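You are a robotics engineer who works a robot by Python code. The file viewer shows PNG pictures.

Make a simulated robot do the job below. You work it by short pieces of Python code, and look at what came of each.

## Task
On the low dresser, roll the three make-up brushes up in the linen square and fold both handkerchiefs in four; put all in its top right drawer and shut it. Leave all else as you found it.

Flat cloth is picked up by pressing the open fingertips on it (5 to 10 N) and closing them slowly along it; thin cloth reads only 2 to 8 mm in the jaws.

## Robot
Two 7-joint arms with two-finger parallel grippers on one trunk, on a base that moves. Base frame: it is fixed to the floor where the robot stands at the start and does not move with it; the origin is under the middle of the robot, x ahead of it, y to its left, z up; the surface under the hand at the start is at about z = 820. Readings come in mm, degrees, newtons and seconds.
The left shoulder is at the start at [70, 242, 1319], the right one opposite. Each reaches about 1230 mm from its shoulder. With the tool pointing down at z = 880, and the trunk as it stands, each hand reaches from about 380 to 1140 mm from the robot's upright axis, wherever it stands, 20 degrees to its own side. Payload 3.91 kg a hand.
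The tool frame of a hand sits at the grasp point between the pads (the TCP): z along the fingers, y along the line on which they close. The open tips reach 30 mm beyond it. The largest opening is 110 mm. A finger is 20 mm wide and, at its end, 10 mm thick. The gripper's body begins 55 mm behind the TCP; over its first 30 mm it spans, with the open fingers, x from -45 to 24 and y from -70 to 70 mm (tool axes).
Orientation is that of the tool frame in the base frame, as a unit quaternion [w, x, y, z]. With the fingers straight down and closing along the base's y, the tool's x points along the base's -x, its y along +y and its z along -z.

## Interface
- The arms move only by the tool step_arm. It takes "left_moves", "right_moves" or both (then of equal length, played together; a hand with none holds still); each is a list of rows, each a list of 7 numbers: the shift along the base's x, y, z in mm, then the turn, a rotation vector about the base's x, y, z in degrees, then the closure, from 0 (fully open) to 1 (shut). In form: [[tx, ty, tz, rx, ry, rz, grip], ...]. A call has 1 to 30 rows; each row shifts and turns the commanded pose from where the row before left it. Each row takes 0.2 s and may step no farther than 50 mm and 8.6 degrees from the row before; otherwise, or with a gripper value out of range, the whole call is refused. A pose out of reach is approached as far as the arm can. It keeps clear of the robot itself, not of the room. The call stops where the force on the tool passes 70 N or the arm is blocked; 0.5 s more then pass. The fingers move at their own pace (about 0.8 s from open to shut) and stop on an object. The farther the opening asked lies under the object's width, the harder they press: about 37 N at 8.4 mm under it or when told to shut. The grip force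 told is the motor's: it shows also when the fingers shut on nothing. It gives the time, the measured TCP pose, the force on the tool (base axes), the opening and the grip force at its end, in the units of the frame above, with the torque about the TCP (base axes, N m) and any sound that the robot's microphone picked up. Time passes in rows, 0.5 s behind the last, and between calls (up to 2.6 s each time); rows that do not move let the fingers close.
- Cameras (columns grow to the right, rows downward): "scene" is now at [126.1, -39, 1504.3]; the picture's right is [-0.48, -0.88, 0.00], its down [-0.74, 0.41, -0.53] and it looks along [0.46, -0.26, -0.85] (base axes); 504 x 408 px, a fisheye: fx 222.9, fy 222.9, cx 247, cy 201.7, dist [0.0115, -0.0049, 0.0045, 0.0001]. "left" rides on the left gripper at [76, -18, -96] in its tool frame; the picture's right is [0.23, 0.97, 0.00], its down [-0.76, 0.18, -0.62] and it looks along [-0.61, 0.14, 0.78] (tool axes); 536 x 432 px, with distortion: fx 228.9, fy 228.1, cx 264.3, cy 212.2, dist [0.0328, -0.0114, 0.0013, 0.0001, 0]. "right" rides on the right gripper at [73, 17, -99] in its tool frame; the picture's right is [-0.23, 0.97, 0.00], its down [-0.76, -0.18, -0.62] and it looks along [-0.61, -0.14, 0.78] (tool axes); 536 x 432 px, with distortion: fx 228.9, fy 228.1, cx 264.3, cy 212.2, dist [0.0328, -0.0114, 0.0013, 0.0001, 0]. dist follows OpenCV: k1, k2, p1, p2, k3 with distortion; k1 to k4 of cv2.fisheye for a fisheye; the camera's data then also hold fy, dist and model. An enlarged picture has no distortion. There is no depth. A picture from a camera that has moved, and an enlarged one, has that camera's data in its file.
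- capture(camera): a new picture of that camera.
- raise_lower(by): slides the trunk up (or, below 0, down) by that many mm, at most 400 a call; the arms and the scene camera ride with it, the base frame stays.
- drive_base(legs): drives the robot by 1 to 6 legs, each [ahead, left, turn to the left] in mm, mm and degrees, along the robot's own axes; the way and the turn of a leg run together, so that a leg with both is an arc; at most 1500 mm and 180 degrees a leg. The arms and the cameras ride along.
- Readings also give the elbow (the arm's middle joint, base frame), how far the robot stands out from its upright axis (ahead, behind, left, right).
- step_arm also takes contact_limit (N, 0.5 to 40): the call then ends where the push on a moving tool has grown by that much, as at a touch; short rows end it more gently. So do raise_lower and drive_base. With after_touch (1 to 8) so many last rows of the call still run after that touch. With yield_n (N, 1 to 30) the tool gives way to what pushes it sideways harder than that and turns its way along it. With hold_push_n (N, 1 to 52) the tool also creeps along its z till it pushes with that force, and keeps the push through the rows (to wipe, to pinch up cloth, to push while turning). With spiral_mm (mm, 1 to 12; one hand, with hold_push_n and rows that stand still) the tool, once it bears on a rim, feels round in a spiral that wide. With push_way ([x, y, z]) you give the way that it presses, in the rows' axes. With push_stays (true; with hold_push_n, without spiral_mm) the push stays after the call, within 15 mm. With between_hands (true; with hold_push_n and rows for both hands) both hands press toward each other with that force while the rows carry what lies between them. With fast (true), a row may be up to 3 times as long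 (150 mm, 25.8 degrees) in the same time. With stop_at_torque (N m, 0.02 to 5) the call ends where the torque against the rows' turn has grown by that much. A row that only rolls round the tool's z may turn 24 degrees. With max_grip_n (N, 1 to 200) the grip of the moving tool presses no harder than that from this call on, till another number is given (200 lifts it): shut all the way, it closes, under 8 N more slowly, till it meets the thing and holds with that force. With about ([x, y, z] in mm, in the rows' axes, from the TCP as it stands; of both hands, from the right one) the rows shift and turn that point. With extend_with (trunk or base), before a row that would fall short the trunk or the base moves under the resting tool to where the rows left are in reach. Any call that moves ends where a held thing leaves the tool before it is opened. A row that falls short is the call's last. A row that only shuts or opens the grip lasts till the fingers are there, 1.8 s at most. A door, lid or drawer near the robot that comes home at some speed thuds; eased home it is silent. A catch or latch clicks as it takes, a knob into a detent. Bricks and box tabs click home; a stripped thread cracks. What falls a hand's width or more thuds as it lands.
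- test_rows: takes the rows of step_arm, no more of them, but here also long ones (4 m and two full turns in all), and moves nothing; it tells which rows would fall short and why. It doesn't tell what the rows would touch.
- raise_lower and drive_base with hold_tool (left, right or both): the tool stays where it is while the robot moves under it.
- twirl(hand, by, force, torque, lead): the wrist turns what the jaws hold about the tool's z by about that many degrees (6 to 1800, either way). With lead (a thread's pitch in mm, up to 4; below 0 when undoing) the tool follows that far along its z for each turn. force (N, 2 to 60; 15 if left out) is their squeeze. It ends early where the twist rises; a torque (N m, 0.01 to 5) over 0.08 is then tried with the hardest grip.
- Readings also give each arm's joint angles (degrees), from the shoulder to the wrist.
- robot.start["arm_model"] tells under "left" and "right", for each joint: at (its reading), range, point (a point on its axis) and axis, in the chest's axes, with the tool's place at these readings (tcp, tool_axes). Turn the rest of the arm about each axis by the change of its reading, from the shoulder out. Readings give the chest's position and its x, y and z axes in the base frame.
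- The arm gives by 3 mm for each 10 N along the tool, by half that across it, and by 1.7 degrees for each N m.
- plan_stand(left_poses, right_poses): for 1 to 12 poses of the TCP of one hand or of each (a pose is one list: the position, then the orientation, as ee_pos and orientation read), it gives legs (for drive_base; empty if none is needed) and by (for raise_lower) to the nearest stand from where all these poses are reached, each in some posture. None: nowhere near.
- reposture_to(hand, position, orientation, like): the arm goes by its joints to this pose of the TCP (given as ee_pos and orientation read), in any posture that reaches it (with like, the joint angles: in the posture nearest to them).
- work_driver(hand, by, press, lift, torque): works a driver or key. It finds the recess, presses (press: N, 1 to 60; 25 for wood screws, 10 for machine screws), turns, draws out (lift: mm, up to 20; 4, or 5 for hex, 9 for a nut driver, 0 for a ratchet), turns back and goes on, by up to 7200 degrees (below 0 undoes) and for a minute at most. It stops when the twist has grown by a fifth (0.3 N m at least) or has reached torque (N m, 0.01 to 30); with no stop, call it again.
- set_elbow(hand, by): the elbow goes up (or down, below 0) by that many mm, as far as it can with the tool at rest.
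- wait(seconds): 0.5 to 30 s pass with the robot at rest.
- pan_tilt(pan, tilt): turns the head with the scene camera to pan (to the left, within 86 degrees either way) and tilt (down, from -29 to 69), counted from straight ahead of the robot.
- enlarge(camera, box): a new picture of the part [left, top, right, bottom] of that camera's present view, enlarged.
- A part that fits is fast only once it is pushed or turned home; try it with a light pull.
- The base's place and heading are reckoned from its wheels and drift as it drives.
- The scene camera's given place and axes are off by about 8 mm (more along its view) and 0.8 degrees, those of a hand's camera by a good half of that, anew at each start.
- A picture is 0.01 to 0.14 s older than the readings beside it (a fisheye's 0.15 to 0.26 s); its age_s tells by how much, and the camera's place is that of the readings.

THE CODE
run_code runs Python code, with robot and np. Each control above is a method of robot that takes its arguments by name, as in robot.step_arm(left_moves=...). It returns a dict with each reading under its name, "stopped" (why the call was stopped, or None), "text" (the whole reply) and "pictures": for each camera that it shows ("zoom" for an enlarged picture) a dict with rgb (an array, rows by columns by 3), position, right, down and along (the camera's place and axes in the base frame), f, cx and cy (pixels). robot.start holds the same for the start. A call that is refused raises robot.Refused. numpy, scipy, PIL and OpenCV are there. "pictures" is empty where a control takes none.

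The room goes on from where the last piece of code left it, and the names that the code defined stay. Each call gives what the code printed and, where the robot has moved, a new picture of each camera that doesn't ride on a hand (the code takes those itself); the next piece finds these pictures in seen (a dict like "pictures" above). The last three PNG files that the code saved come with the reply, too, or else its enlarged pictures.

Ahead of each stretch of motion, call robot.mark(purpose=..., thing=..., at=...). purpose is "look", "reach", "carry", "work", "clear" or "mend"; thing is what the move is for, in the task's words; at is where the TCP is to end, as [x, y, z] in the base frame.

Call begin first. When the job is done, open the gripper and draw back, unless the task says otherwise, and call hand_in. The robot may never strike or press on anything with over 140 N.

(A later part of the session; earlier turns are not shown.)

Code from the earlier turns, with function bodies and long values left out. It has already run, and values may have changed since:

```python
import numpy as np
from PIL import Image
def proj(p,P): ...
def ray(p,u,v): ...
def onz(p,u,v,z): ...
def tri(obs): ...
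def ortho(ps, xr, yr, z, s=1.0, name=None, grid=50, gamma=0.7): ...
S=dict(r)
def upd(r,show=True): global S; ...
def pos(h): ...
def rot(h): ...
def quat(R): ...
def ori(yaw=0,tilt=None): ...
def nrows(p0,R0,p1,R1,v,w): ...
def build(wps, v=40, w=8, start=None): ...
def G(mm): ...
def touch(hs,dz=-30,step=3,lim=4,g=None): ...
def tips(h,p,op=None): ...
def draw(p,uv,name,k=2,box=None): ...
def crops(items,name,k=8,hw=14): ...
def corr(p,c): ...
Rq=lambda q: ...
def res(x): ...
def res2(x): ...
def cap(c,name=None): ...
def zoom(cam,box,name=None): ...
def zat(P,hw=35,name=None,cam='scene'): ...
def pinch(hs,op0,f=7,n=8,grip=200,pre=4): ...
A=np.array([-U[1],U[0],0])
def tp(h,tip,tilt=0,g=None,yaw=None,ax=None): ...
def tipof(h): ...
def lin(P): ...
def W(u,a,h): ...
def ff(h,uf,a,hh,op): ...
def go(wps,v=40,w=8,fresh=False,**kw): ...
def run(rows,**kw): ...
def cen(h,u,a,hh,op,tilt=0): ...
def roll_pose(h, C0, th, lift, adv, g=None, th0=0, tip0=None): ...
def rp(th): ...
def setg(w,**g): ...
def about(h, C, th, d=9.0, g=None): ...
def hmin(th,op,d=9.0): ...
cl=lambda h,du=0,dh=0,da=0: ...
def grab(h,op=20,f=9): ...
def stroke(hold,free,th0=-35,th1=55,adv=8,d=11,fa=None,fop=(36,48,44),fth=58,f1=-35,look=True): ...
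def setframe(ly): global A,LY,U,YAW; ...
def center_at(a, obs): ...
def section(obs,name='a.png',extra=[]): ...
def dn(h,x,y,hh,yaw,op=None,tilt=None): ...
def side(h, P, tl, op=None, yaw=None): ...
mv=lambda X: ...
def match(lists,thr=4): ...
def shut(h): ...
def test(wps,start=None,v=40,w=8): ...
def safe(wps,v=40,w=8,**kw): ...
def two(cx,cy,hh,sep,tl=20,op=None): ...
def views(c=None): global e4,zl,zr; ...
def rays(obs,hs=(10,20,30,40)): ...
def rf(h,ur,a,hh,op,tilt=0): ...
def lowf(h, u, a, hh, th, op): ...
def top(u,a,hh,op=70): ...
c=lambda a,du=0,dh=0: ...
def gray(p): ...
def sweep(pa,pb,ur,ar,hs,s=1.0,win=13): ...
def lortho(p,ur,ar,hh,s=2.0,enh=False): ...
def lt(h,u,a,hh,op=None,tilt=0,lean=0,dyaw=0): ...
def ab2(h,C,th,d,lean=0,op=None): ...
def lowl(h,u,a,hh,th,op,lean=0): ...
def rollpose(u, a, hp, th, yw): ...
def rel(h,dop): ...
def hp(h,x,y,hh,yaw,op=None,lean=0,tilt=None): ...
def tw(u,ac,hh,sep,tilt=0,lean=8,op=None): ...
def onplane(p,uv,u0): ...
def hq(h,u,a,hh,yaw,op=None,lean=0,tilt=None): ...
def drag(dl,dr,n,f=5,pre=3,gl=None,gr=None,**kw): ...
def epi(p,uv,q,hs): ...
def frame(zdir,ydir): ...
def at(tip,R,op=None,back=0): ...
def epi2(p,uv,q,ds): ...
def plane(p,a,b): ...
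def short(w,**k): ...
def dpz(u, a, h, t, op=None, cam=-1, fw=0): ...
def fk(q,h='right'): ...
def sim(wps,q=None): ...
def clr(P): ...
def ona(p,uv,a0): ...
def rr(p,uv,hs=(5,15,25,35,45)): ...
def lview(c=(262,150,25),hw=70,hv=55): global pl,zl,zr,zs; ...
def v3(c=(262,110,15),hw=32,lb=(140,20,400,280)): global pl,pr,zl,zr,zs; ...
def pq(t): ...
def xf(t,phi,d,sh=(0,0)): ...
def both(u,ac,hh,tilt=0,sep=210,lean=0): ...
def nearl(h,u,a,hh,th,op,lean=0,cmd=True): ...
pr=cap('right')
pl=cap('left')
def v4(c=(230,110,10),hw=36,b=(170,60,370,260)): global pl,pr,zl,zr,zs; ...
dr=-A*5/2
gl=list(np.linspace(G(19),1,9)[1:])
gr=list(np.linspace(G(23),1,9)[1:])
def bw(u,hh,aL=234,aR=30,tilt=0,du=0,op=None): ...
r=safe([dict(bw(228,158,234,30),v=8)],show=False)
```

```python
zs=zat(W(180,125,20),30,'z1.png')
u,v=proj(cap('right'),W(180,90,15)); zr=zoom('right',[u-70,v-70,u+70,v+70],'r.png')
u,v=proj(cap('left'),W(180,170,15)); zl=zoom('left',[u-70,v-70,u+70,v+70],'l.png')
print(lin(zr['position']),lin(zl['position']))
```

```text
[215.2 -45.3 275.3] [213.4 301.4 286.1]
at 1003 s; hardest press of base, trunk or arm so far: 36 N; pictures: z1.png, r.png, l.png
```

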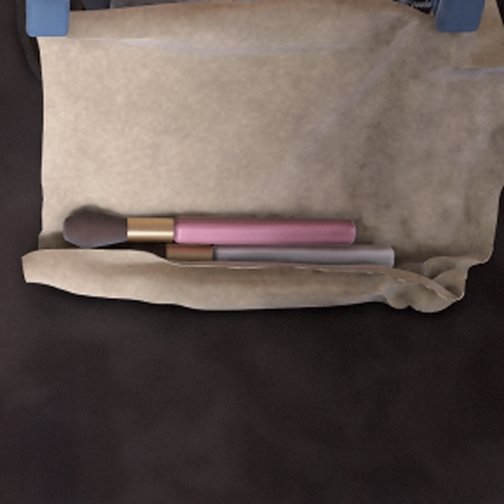

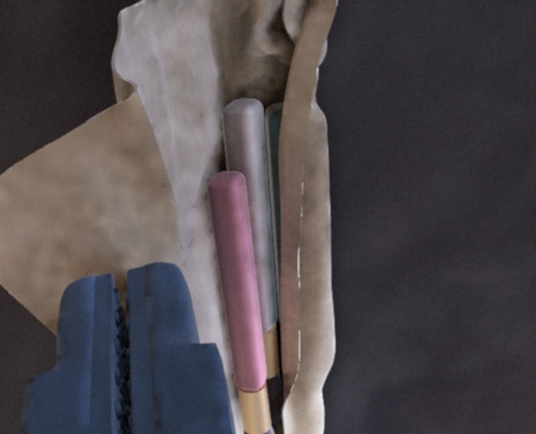

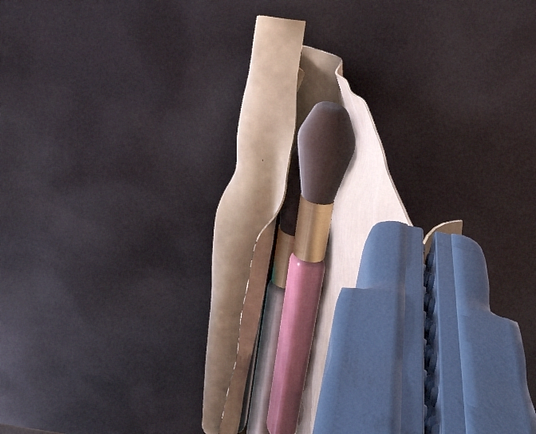

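```python
for nm,ob in [('pink end',[(zs,354,230),(zr,228,180)]),('white end',[(zs,392,256),(zr,245,107)]),('pink tip',[(zs,63,226),(zl,328,106)]),('inner corner',[(zs,25,253),(zl,305,22)]),('near turn L',[(zs,24,280),(zl,257,17)]),('edge kink',[(zs,175,262),(zl,262,235)]),('pink ferrule',[(zs,176,231),(zl,306,262)])]:
    X,e=tri(ob); print(nm,lin(X).round(0),np.round(e,1))
Image.fromarray(np.vstack([lortho(p_,(130,250),(-40,260),15,s=3.5,enh=True) for p_ in(cap('right'),zs)])).save('o.png')
u,v=proj(cap('right'),W(175,25,15)); z5=zoom('right',[u-35,v-35,u+35,v+35]); Image.fromarray((255*(z5['rgb']/255.)**0.6).astype(np.uint8)).resize((804,651),Image.BICUBIC).save('r.png')
```

```text
pink end [195.  66.  25.] [0.6 0.6]
white end [185.  45.  15.] [0.5 0.5]
pink tip [198. 223.  28.] [1.1 1.1]
inner corner [186. 244.  19.] [0.2 0.2]
near turn L [170. 244.  17.] [1.8 1.8]
edge kink [179. 163.  19.] [0.1 0.1]
pink ferrule [197. 160.  25.] [2. 2.]
at 1003 s; hardest press of base, trunk or arm so far: 36 N; pictures: o.png, r.png
```

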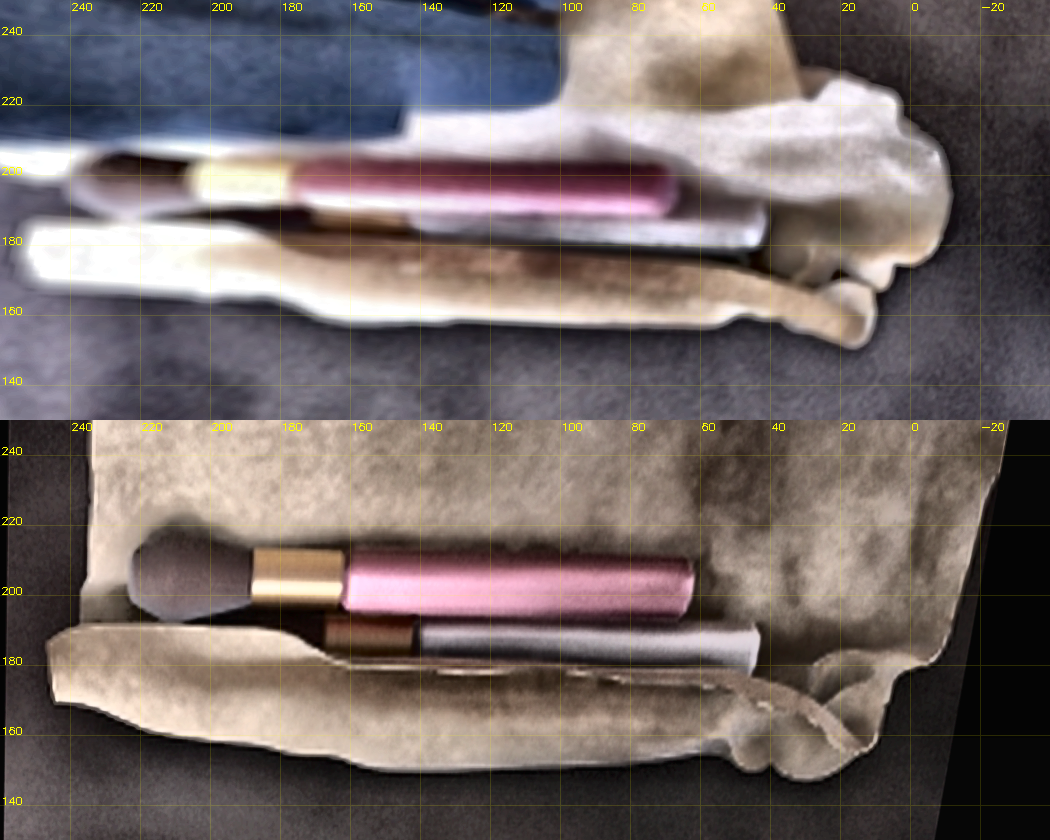

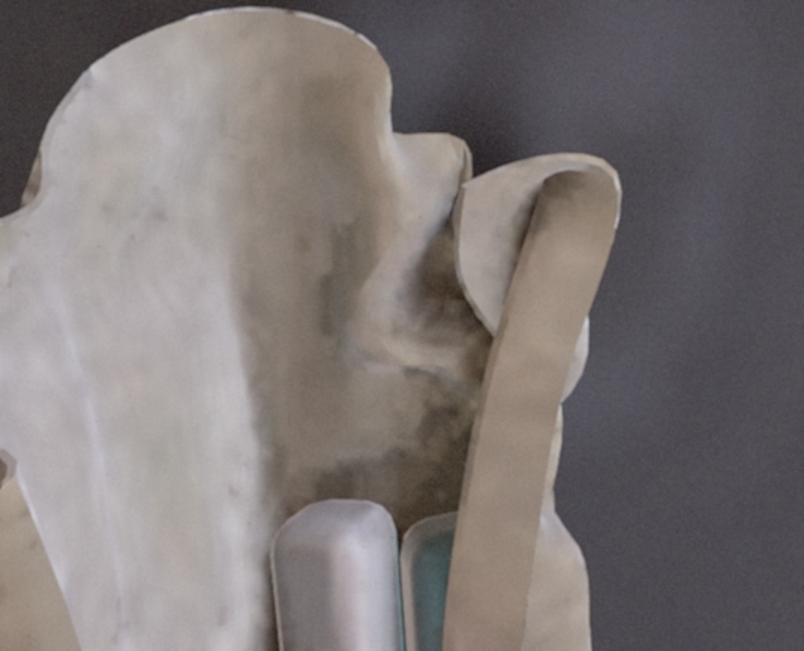

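```python
robot.mark(purpose='mend',thing='linen square',at=list(bw(328,50,234,30,-30)['right'][0]))
w=[dict(bw(268,133,234,30,-10),v=12),dict(bw(305,98,234,30,-22),v=12),dict(bw(328,50,234,30,-32),v=12)]
for h in('left','right'):
    p,R,_=w[-1][h]; print(h,[lin(p+R.apply([x,y,-55])).round() for x in(-45,) for y in(-70,70)])
r=safe(w,show=False); print(r['stopped'],S['left_force'],S['right_force'])
v4((220,125,10),42,(110,0,430,320))
```

```text
left [array([224., 189.,  85.]), array([342., 189., 159.])]
right [array([342.,  75., 159.]), array([224.,  75.,  85.])]
None [-0.2, 0.2, -0.6] [-0.3, -0.6, -0.2]
L [328.7 233.4  47.3] 0.8 36.8 R [328.2  29.8  47.4] 1.6 36.4
at 1006 s; hardest press of base, trunk or arm so far: 36 N; pictures: scene, z1.png, lr.png
```

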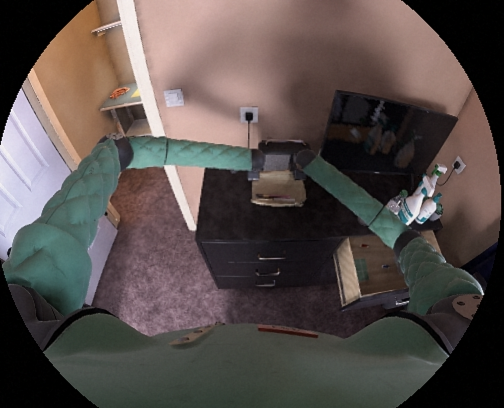

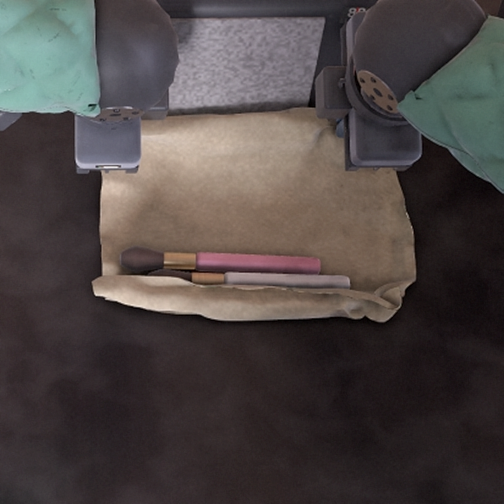

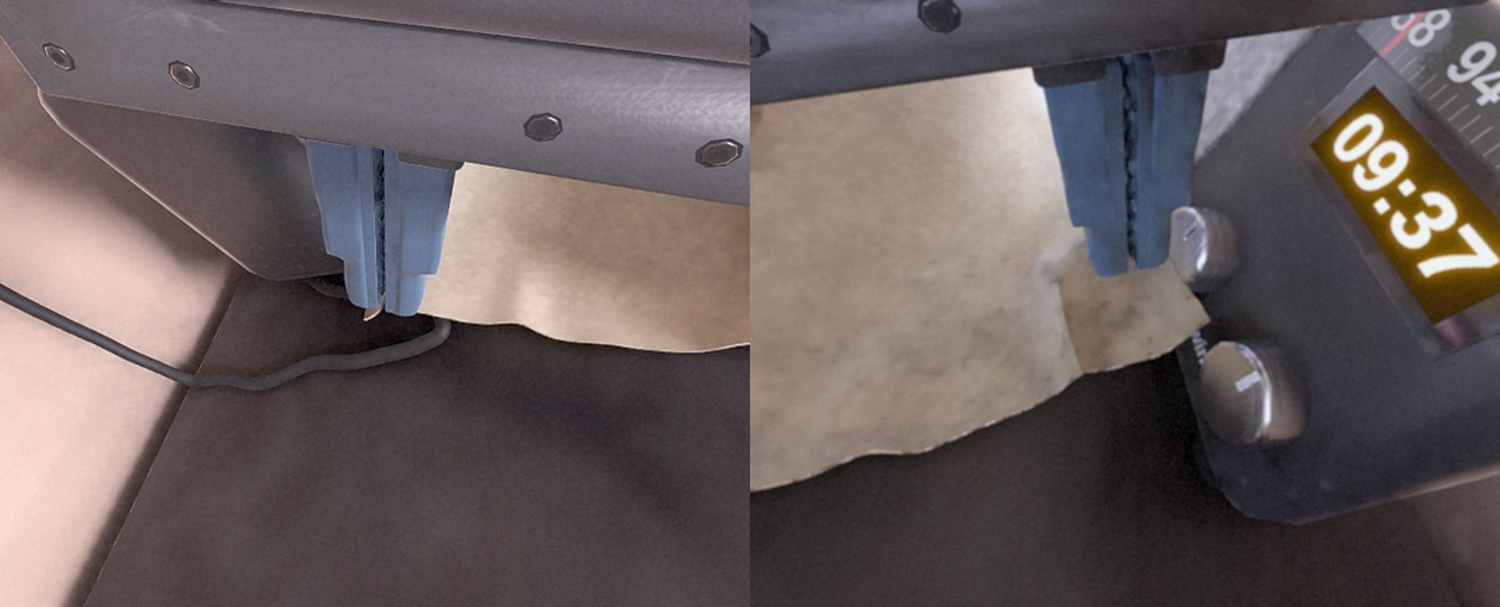

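```python
w=[dict(bw(323,45,234,30,-32,0,22),n=3),dict(bw(290,75,236,28,-22,0,26),v=18),{'left':lt('left',185,246,62,30,0,8),'right':lt('right',172,14,62,40,0,4),'v':30}]
r=safe(w,show=False); print(r['stopped'])
v4((220,125,10),42,(130,0,430,260))
Image.fromarray(np.hstack([lortho(pl,(130,260),(150,290),10,s=4.5,enh=True),lortho(pr,(130,260),(-50,110),10,s=4.5,enh=True)])).save('o.png')
```

```text
None
L [185.2 246.2  59.3] 30.0 0.0 R [172.4  14.1  59.3] 40.2 0.0
at 1009 s; hardest press of base, trunk or arm so far: 36 N; pictures: scene, z1.png, lr.png, o.png
```

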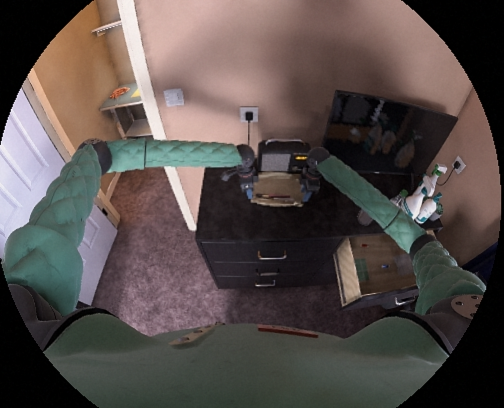

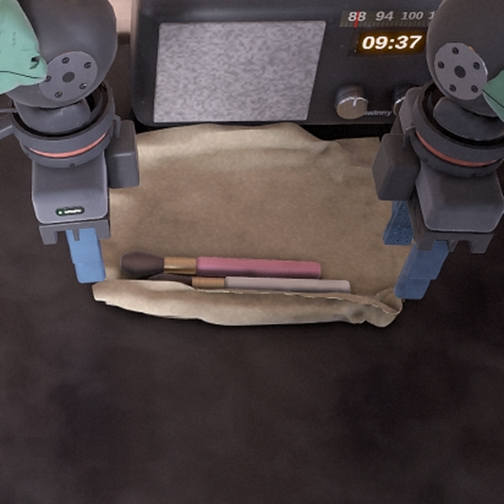

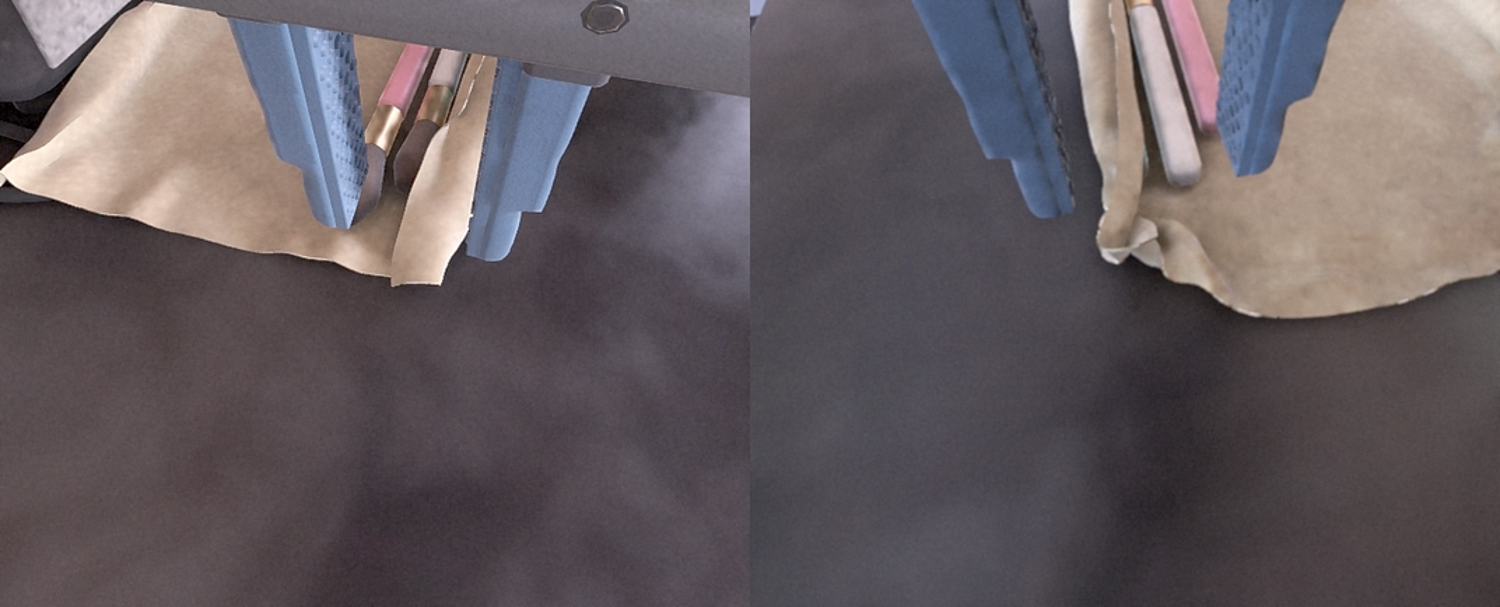

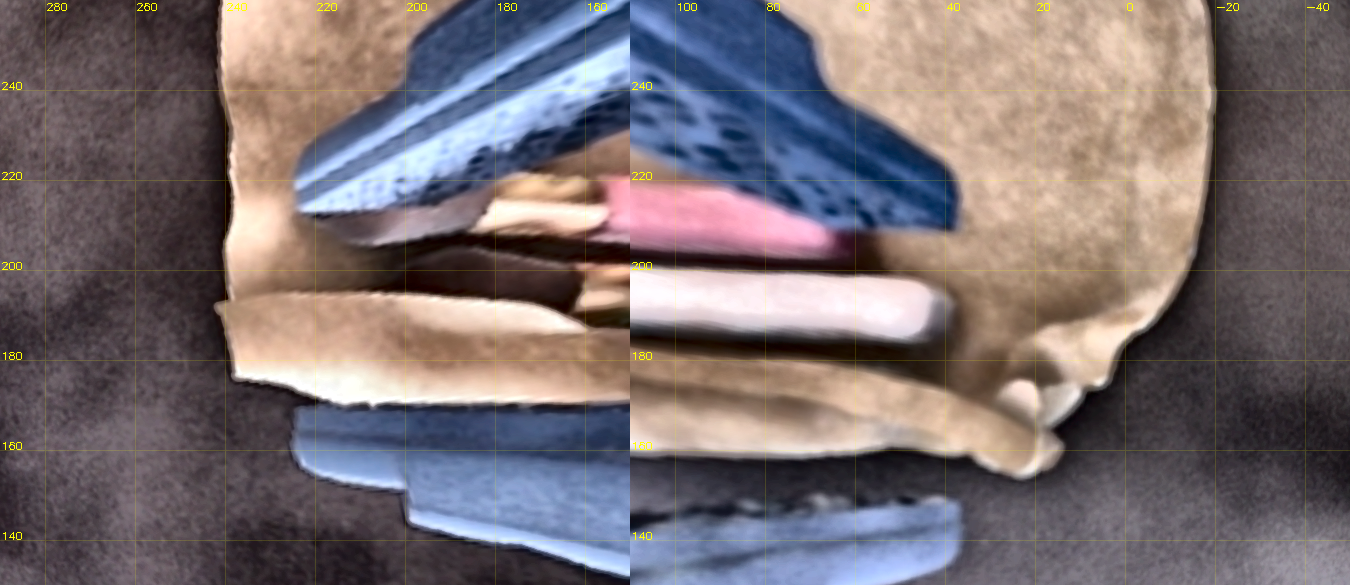

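```python
robot.mark(purpose='mend',thing='make-up brushes',at=list(lt('left',187,214,7,46)[0]))
w=[{'left':lt('left',187,243,24,46,0,0),'right':lt('right',166,22,34,40,0,0),'v':14},{'left':lt('left',187,240,9,46,0,0),'right':lt('right',166,23,20,40,0,0),'v':8},{'left':lt('left',187,214,9,46,0,0),'right':lt('right',166,23,8,40,0,0),'v':6},{'left':lt('left',186,228,9,44,0,0),'v':8}]
r=safe(w,show=False); print(r['stopped'])
v4((200,125,10),40,(150,40,390,280))
```

```text
None
L [186.9 227.6   5.8] 42.9 0.1 R [166.3  22.7   5.2] 40.2 0.1
at 1012 s; hardest press of base, trunk or arm so far: 36 N; pictures: scene, z1.png, lr.png
```

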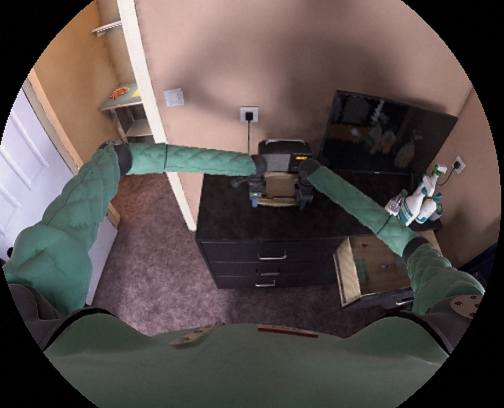

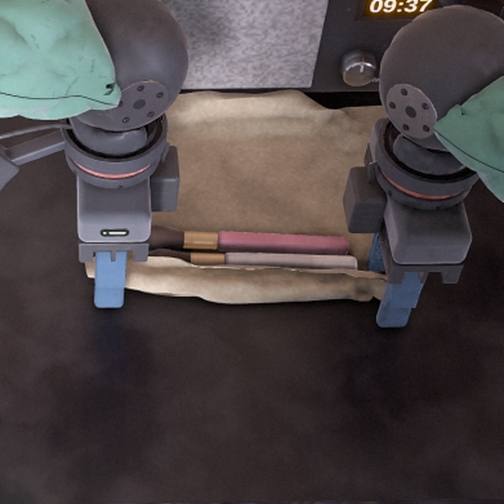

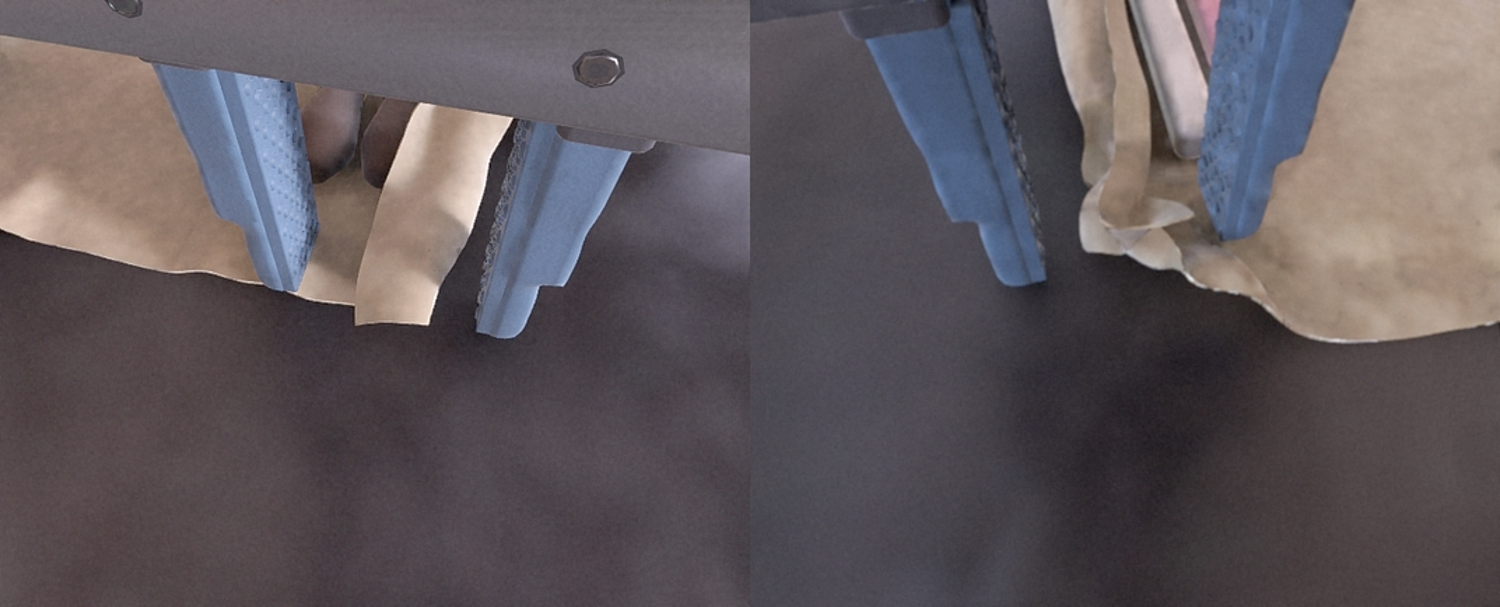

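```python
r=go([{'left':lt('left',178,229,6,0,0,0),'right':lt('right',162,23,6,0,0,0),'n':6},{'left':(None,None,1),'right':(None,None,1),'n':2}],fresh=True,max_grip_n=200,show=False)
v4((200,125,10),40,(150,40,390,280))
```

```text
L [177.5 229.5   6. ] 2.3 26.1 R [162.5  23.2   5.5] 8.2 5.3
at 1014 s; hardest press of base, trunk or arm so far: 36 N; pictures: scene, z1.png, lr.png
```

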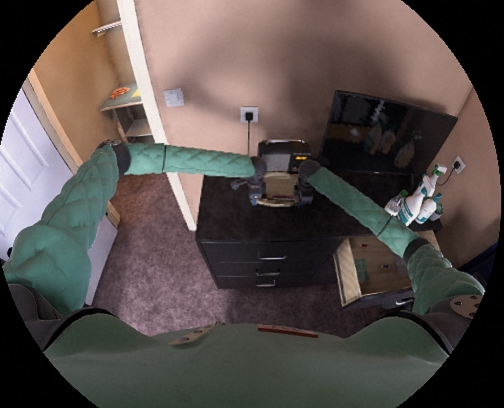

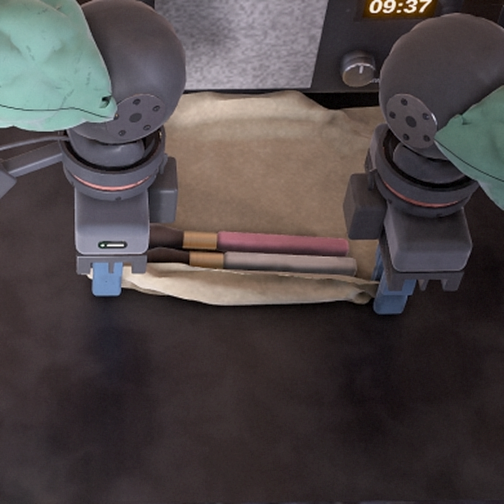

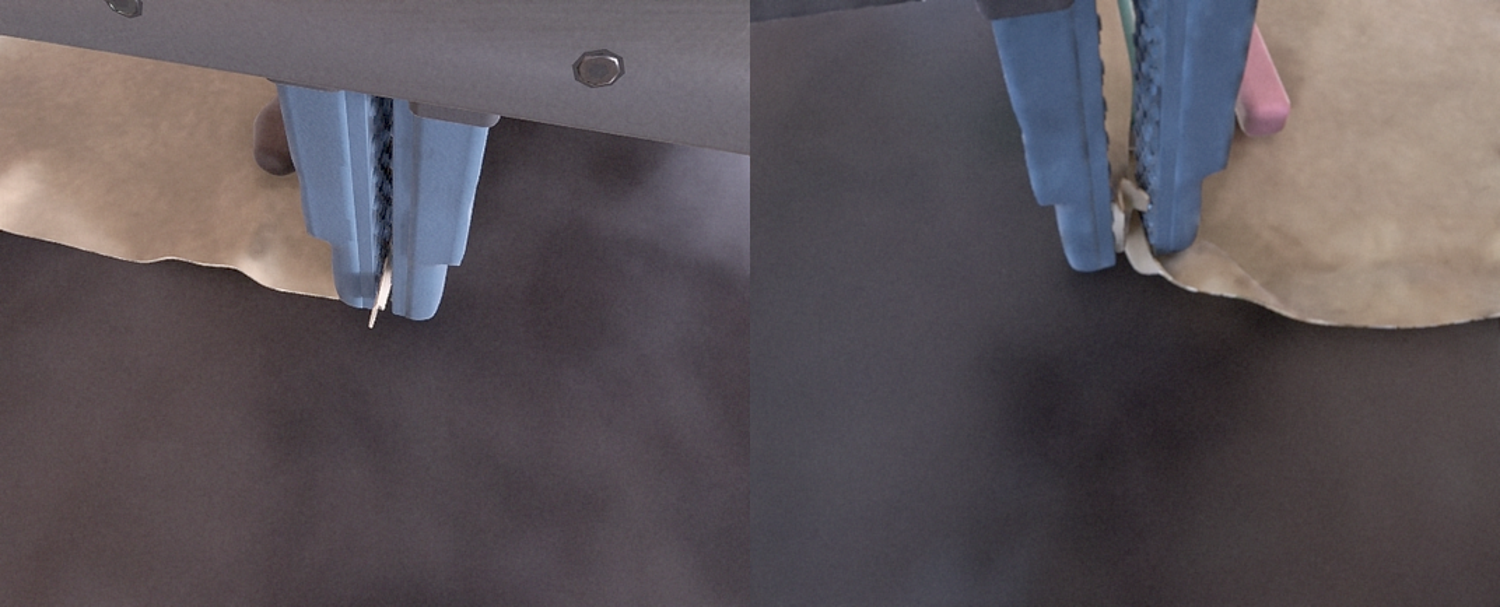

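```python
def iw(u,hh,tilt=0,du=6,aL=232,aR=19,op=None): return {'left':lt('left',u+du,aL,hh,op,tilt,0),'right':lt('right',u-du,aR,hh,op,tilt,0)}
robot.mark(purpose='mend',thing='linen square',at=list(iw(85,9)['right'][0]))
r=safe([dict(iw(165,9),n=2),dict(iw(150,9),v=5),dict(iw(100,9),v=9),dict(iw(82,9),v=5)],show=False)
v4((170,125,10),42,(130,20,410,300))
```

```text
L [ 87.5 233.5   9.2] 2.3 25.6 R [75.8 19.6  9.2] 8.2 5.0
at 1017 s; hardest press of base, trunk or arm so far: 36 N; pictures: scene, z1.png, lr.png
```

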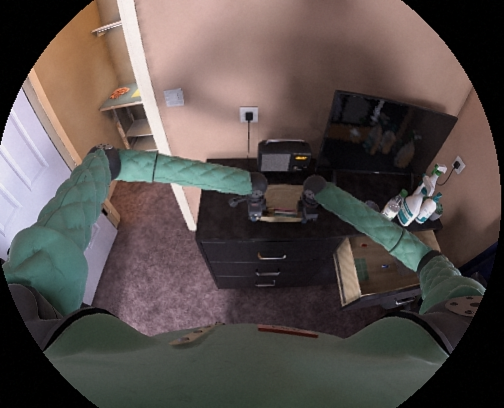

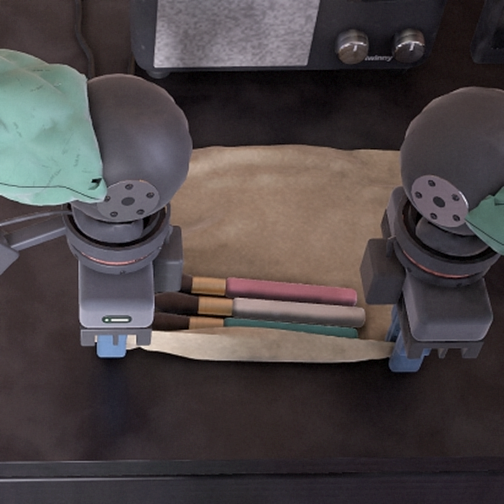

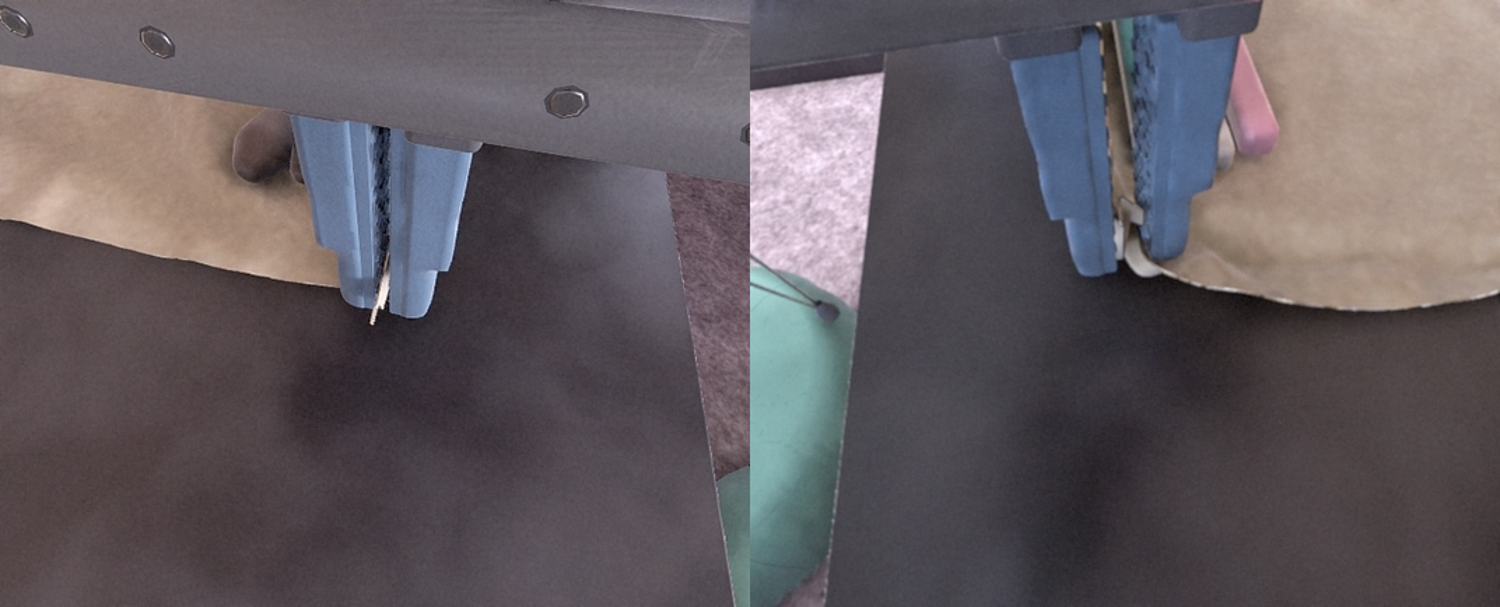

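```python
zs=zat(W(170,120,5),38)
Image.fromarray(np.vstack([lortho(zs,(60,330),(-40,270),1,s=2.8,enh=True),lortho(zs,(60,170),(-40,270),10,s=2.8,enh=True)])).save('o.png')
```

```text
at 1017 s; hardest press of base, trunk or arm so far: 36 N; pictures: o.png
```

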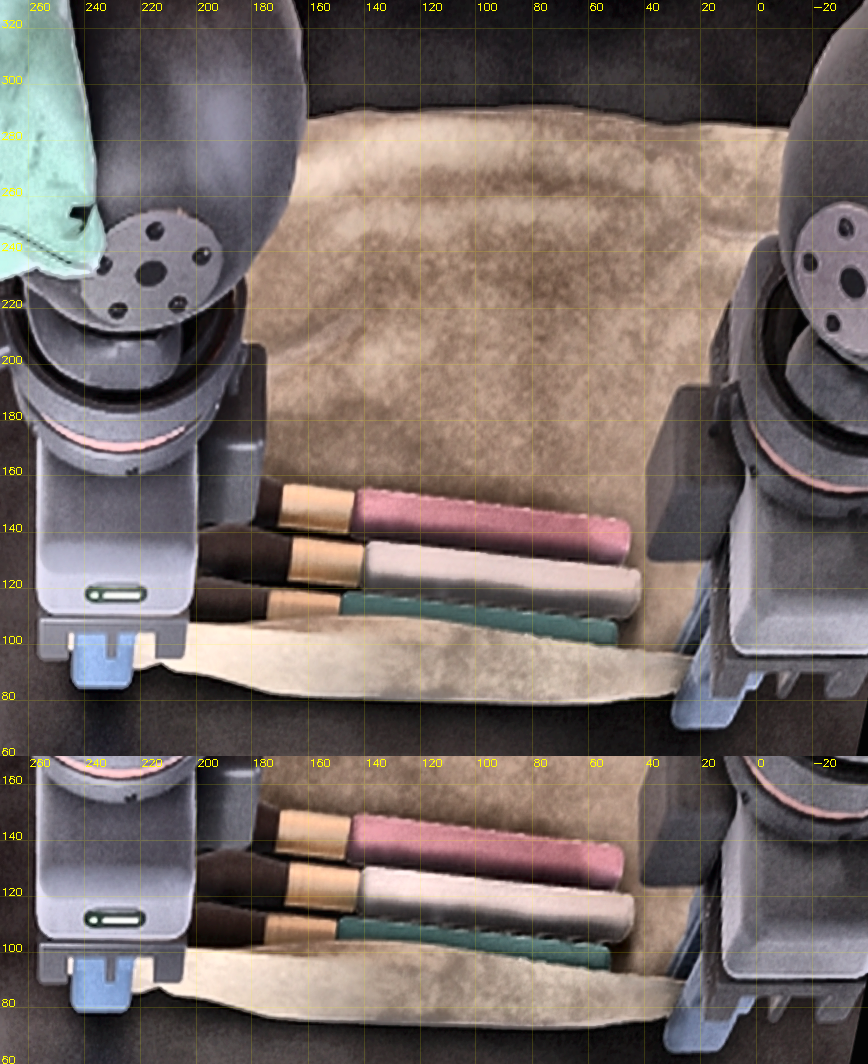

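```python
robot.mark(purpose='work',thing='linen square round the brushes',at=list(iw(130,22,38)['right'][0]))
w=[dict(iw(90,20,8),v=6),dict(iw(104,27,20),v=6),dict(iw(118,27,30),v=6),dict(iw(130,24,38),v=6)]
r=safe(w,show=False); print(r['stopped'])
v4((140,125,10),36,(130,20,410,300))
Image.fromarray(lortho(zs,(60,200),(-40,270),15,s=3.2,enh=True)).save('o.png')
```

```text
None
L [135.3 232.8  24.1] 2.3 25.4 R [124.4  19.3  23.5] 2.3 29.0
at 1021 s; hardest press of base, trunk or arm so far: 36 N; pictures: scene, z1.png, lr.png, o.png
```

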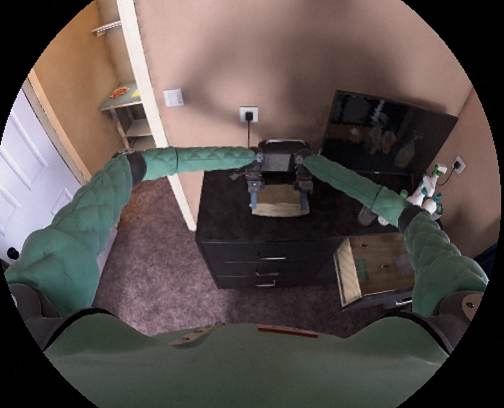

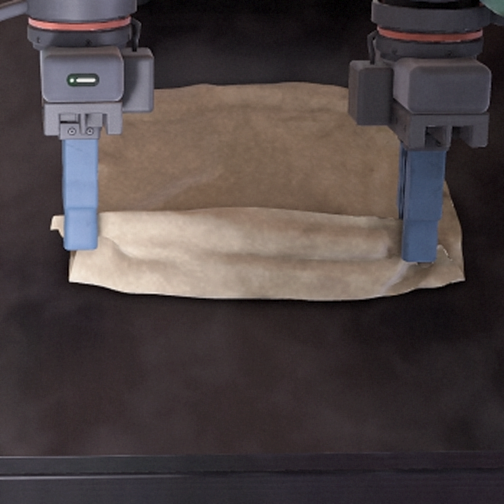

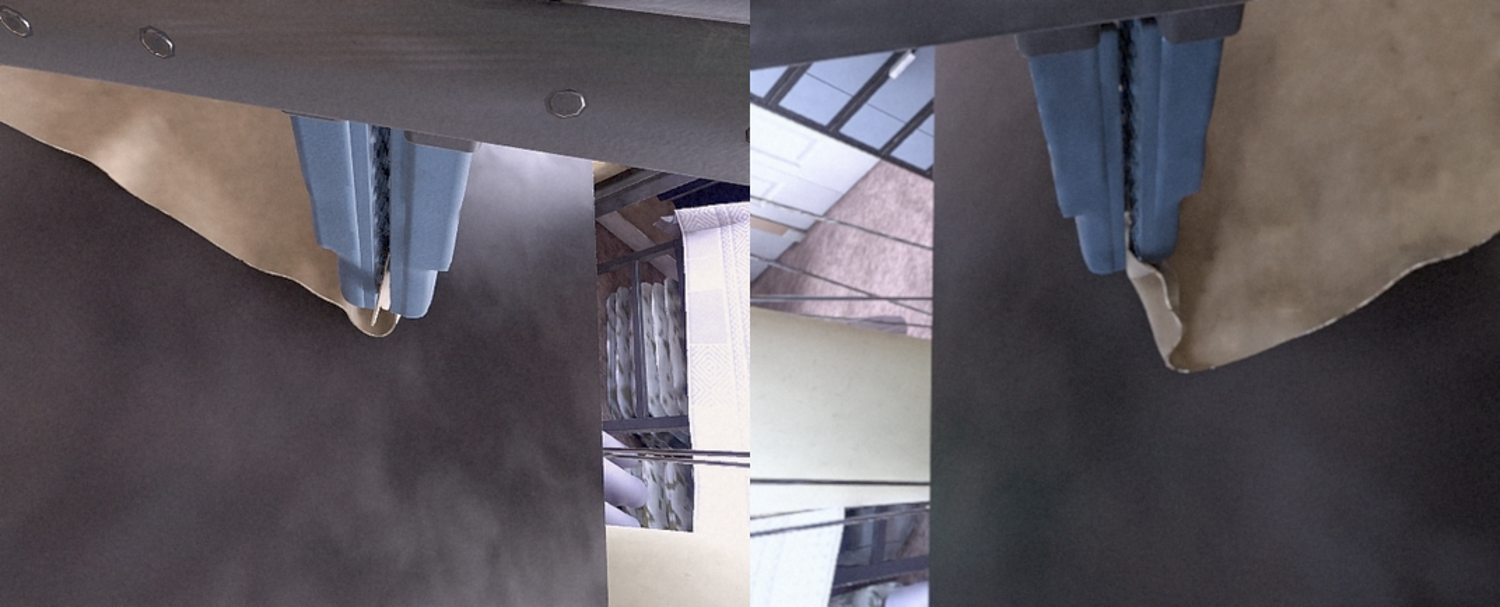

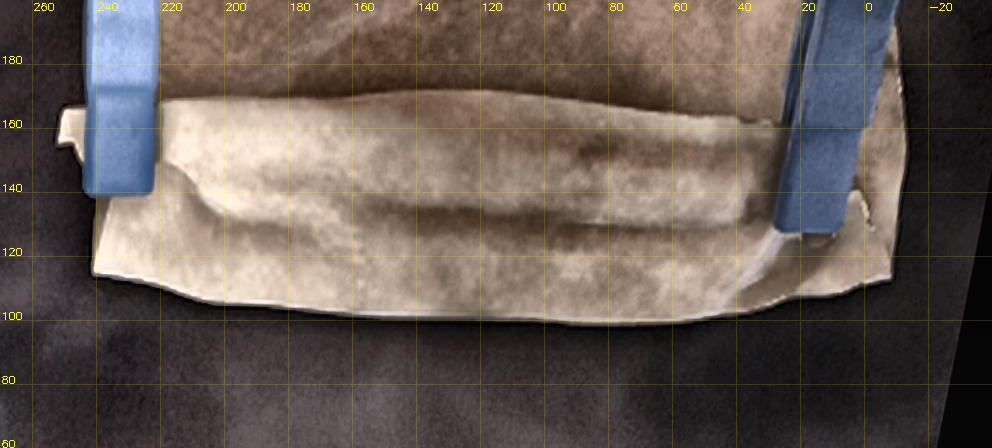

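```python
w=[dict(iw(136,19,48),n=3),dict(iw(136,22,48,op=22),n=3),dict(iw(156,28,46,aL=244,aR=6,op=24),v=7),dict(iw(185,48,30,aL=246,aR=0,op=25),v=14),
   {'left':lt('left',240,215,52,25,5,0),'right':lt('right',240,20,52,25,5,0),'v':22}]
r=safe(w,show=False); print(r['stopped'])
zs=zat(W(190,120,10),40,'z1.png'); pl=cap('left'); pr=cap('right')
Image.fromarray(np.hstack([lortho(pl,(80,330),(110,290),2,s=3.2,enh=True),lortho(pr,(80,330),(-50,130),2,s=3.2,enh=True)])).save('o.png')
g=lambda p:(255*(p['rgb']/255.)**0.7).astype(np.uint8)[::-1,::-1]
Image.fromarray(np.hstack([g(pl),g(pr)])).save('lr.png')
```

```text
None
at 1025 s; hardest press of base, trunk or arm so far: 36 N; pictures: scene, z1.png, o.png, lr.png
```

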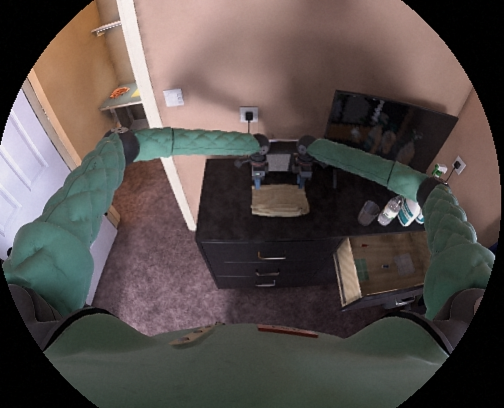

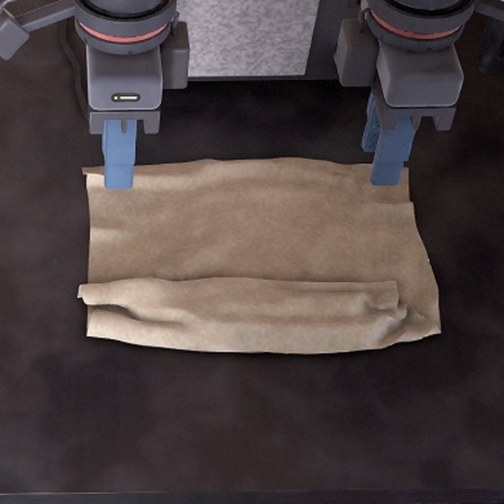

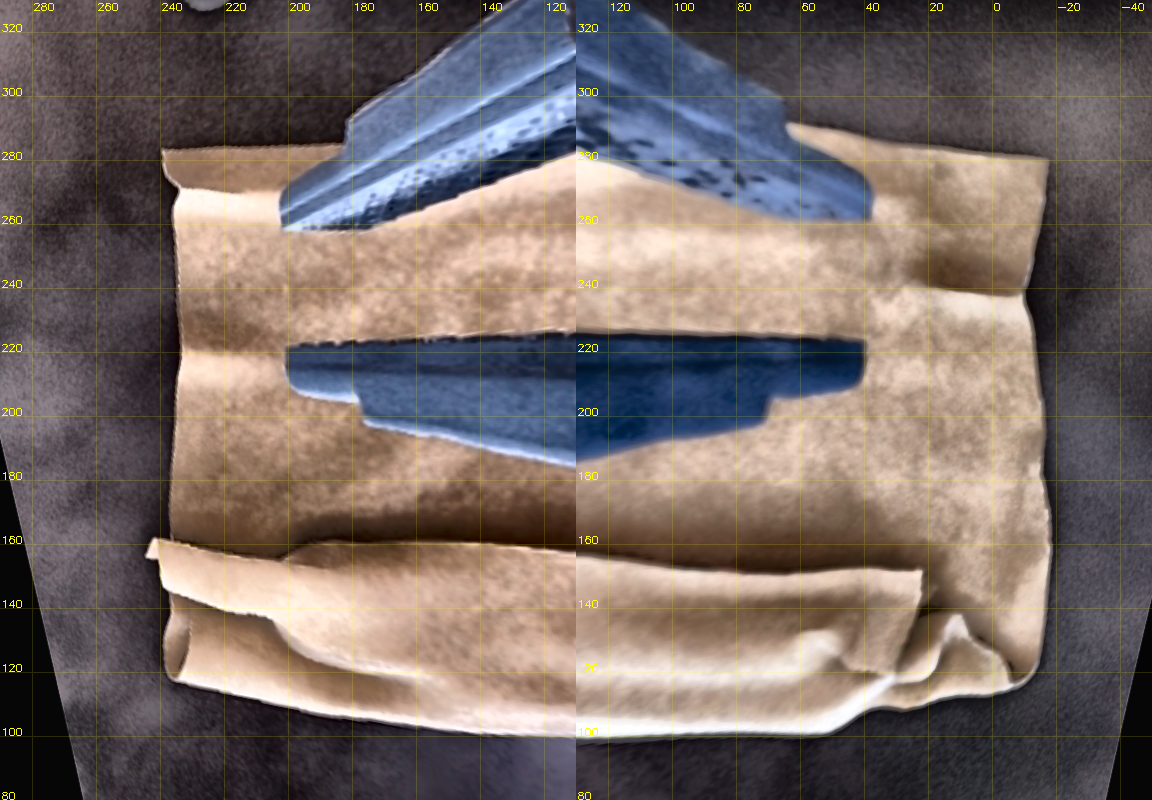

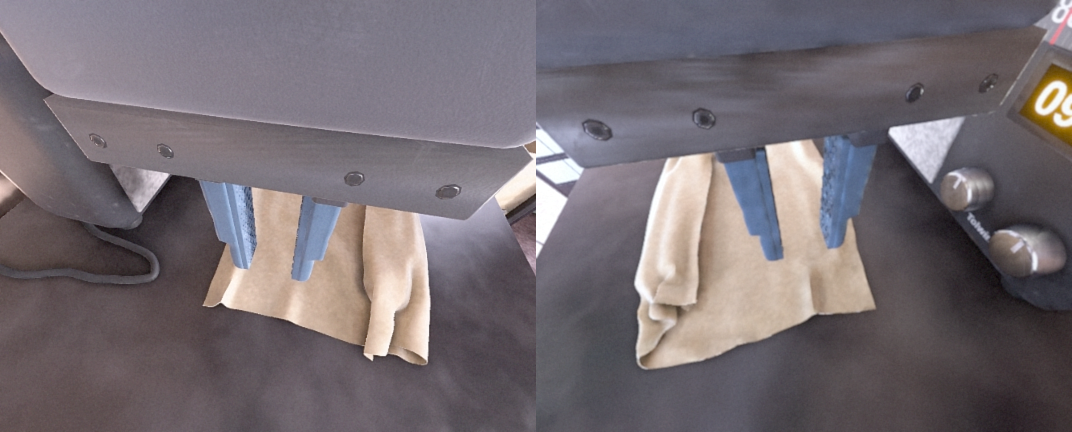

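```python
print(lin(S['right_elbow']),lin(S['left_elbow']),S['right_joint angles'])
def fw_(u,hh,tilt=0,op=None,du=0,aL=197,aR=37): return {'left':lt('left',u+du,aL,hh,op,tilt,0),'right':lt('right',u-du,aR,hh,op,tilt,0)}
robot.mark(purpose='reach',thing='linen square',at=list(fw_(267,2)['right'][0]))
r=safe([dict(fw_(267,22,0,21),v=16),dict(fw_(267,4,0,21),v=7)],fresh=True,show=False); print(r['stopped'])
r=pinch(['left','right'],21,n=7,pre=5)
print(lin(S['right_elbow']))
v4((190,120,10),40,(150,40,390,280))
```

```text
[-112.8 -299.8  414. ] [ 23.  625.7 470. ] [63.1, 40.0, -85.2, 85.7, 73.1, -79.2, -44.6]
None
t 1032.0 stopped: None
  left [810.4, 475.2, 851.2] [0.001, 0.735, 0.678, 0.001] F [-0.2, 0.9, 7.7] open 1.6 gf 37.3
  right [797.7, 316.1, 851.3] [0.0, -0.678, 0.735, 0.0] F [0.9, -1.4, 6.8] open 1.6 gf 37.2
   ["left joints allow a turn about the tool's z of: [140.0, -200.0]", "right joints allow a turn about the tool's z of: [270.0, -130.0]", 'hardest press of base, trunk or arm so far: 36 N', 'stops so far: 6']
[-104.1 -270.   386. ]
L [267.9 196.8   1.2] 1.6 37.3 R [267.6  37.2   1.3] 1.6 37.2
at 1032 s; hardest press of base, trunk or arm so far: 36 N; pictures: scene, z1.png, lr.png
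```

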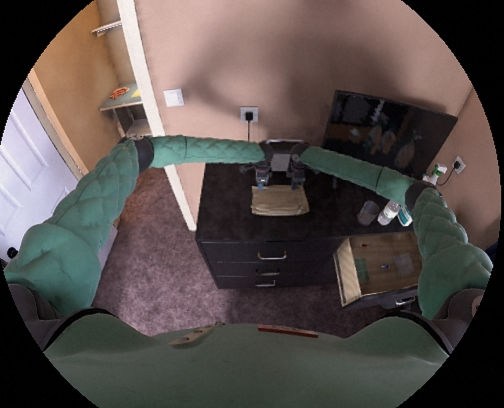

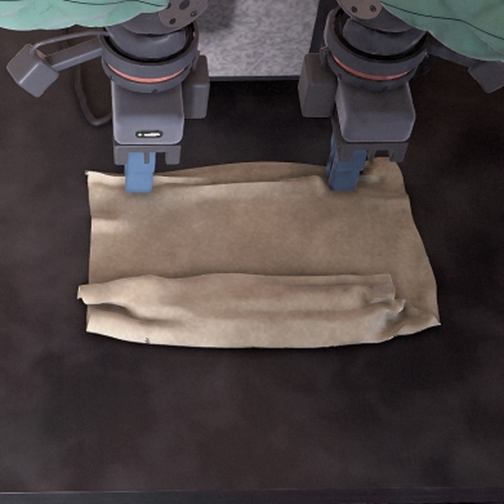

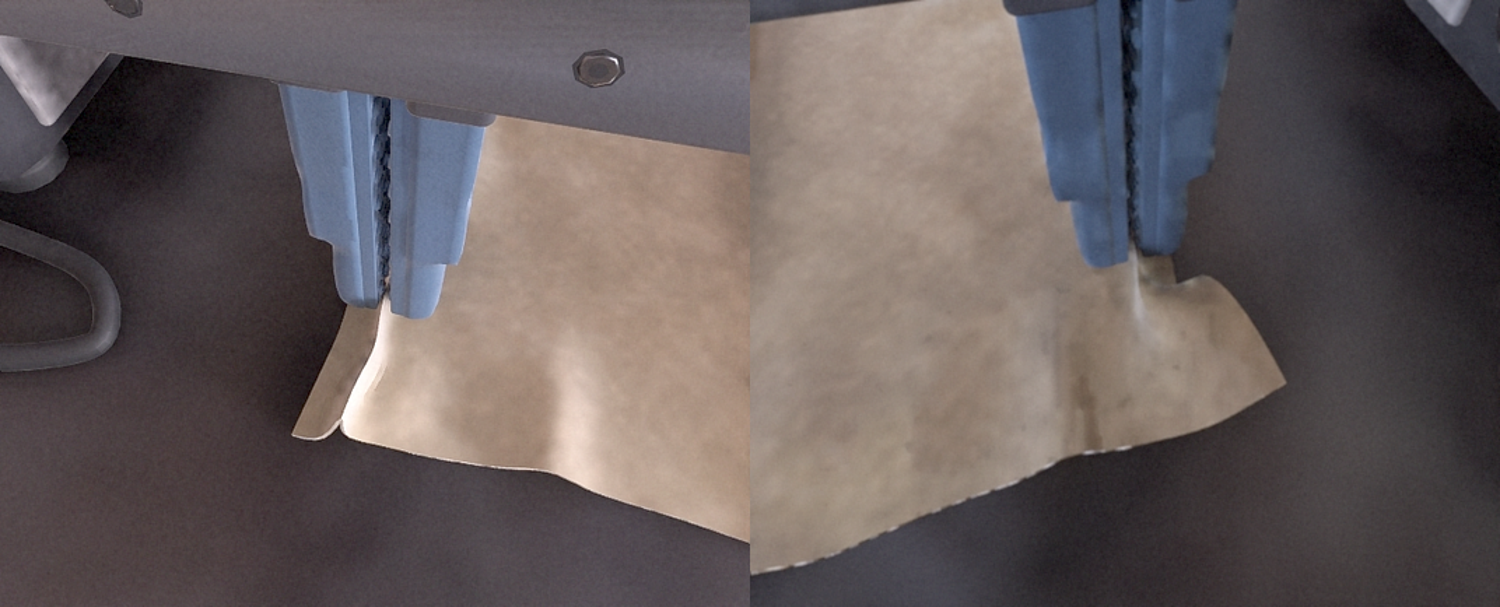

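```python
robot.mark(purpose='work',thing='linen square round the brushes',at=list(fw_(92,30,-42)['right'][0]))
w=[dict(fw_(u,hh,t,du=d),v=11) for u,hh,t,d in[(264,16,-2,0),(250,48,-8,0),(222,78,-16,1),(185,91,-24,2),(146,84,-32,3),(114,64,-38,3),(97,42,-42,3)]]
r=safe(w,fresh=True,show=False); print(r['stopped'])
v4((130,120,10),36,(130,20,410,300))
```

```text
None
L [ 99.3 197.8  38.9] 1.6 37.3 R [93.1 36.5 39.3] 1.6 36.8
at 1039 s; hardest press of base, trunk or arm so far: 36 N; pictures: scene, z1.png, lr.png
```

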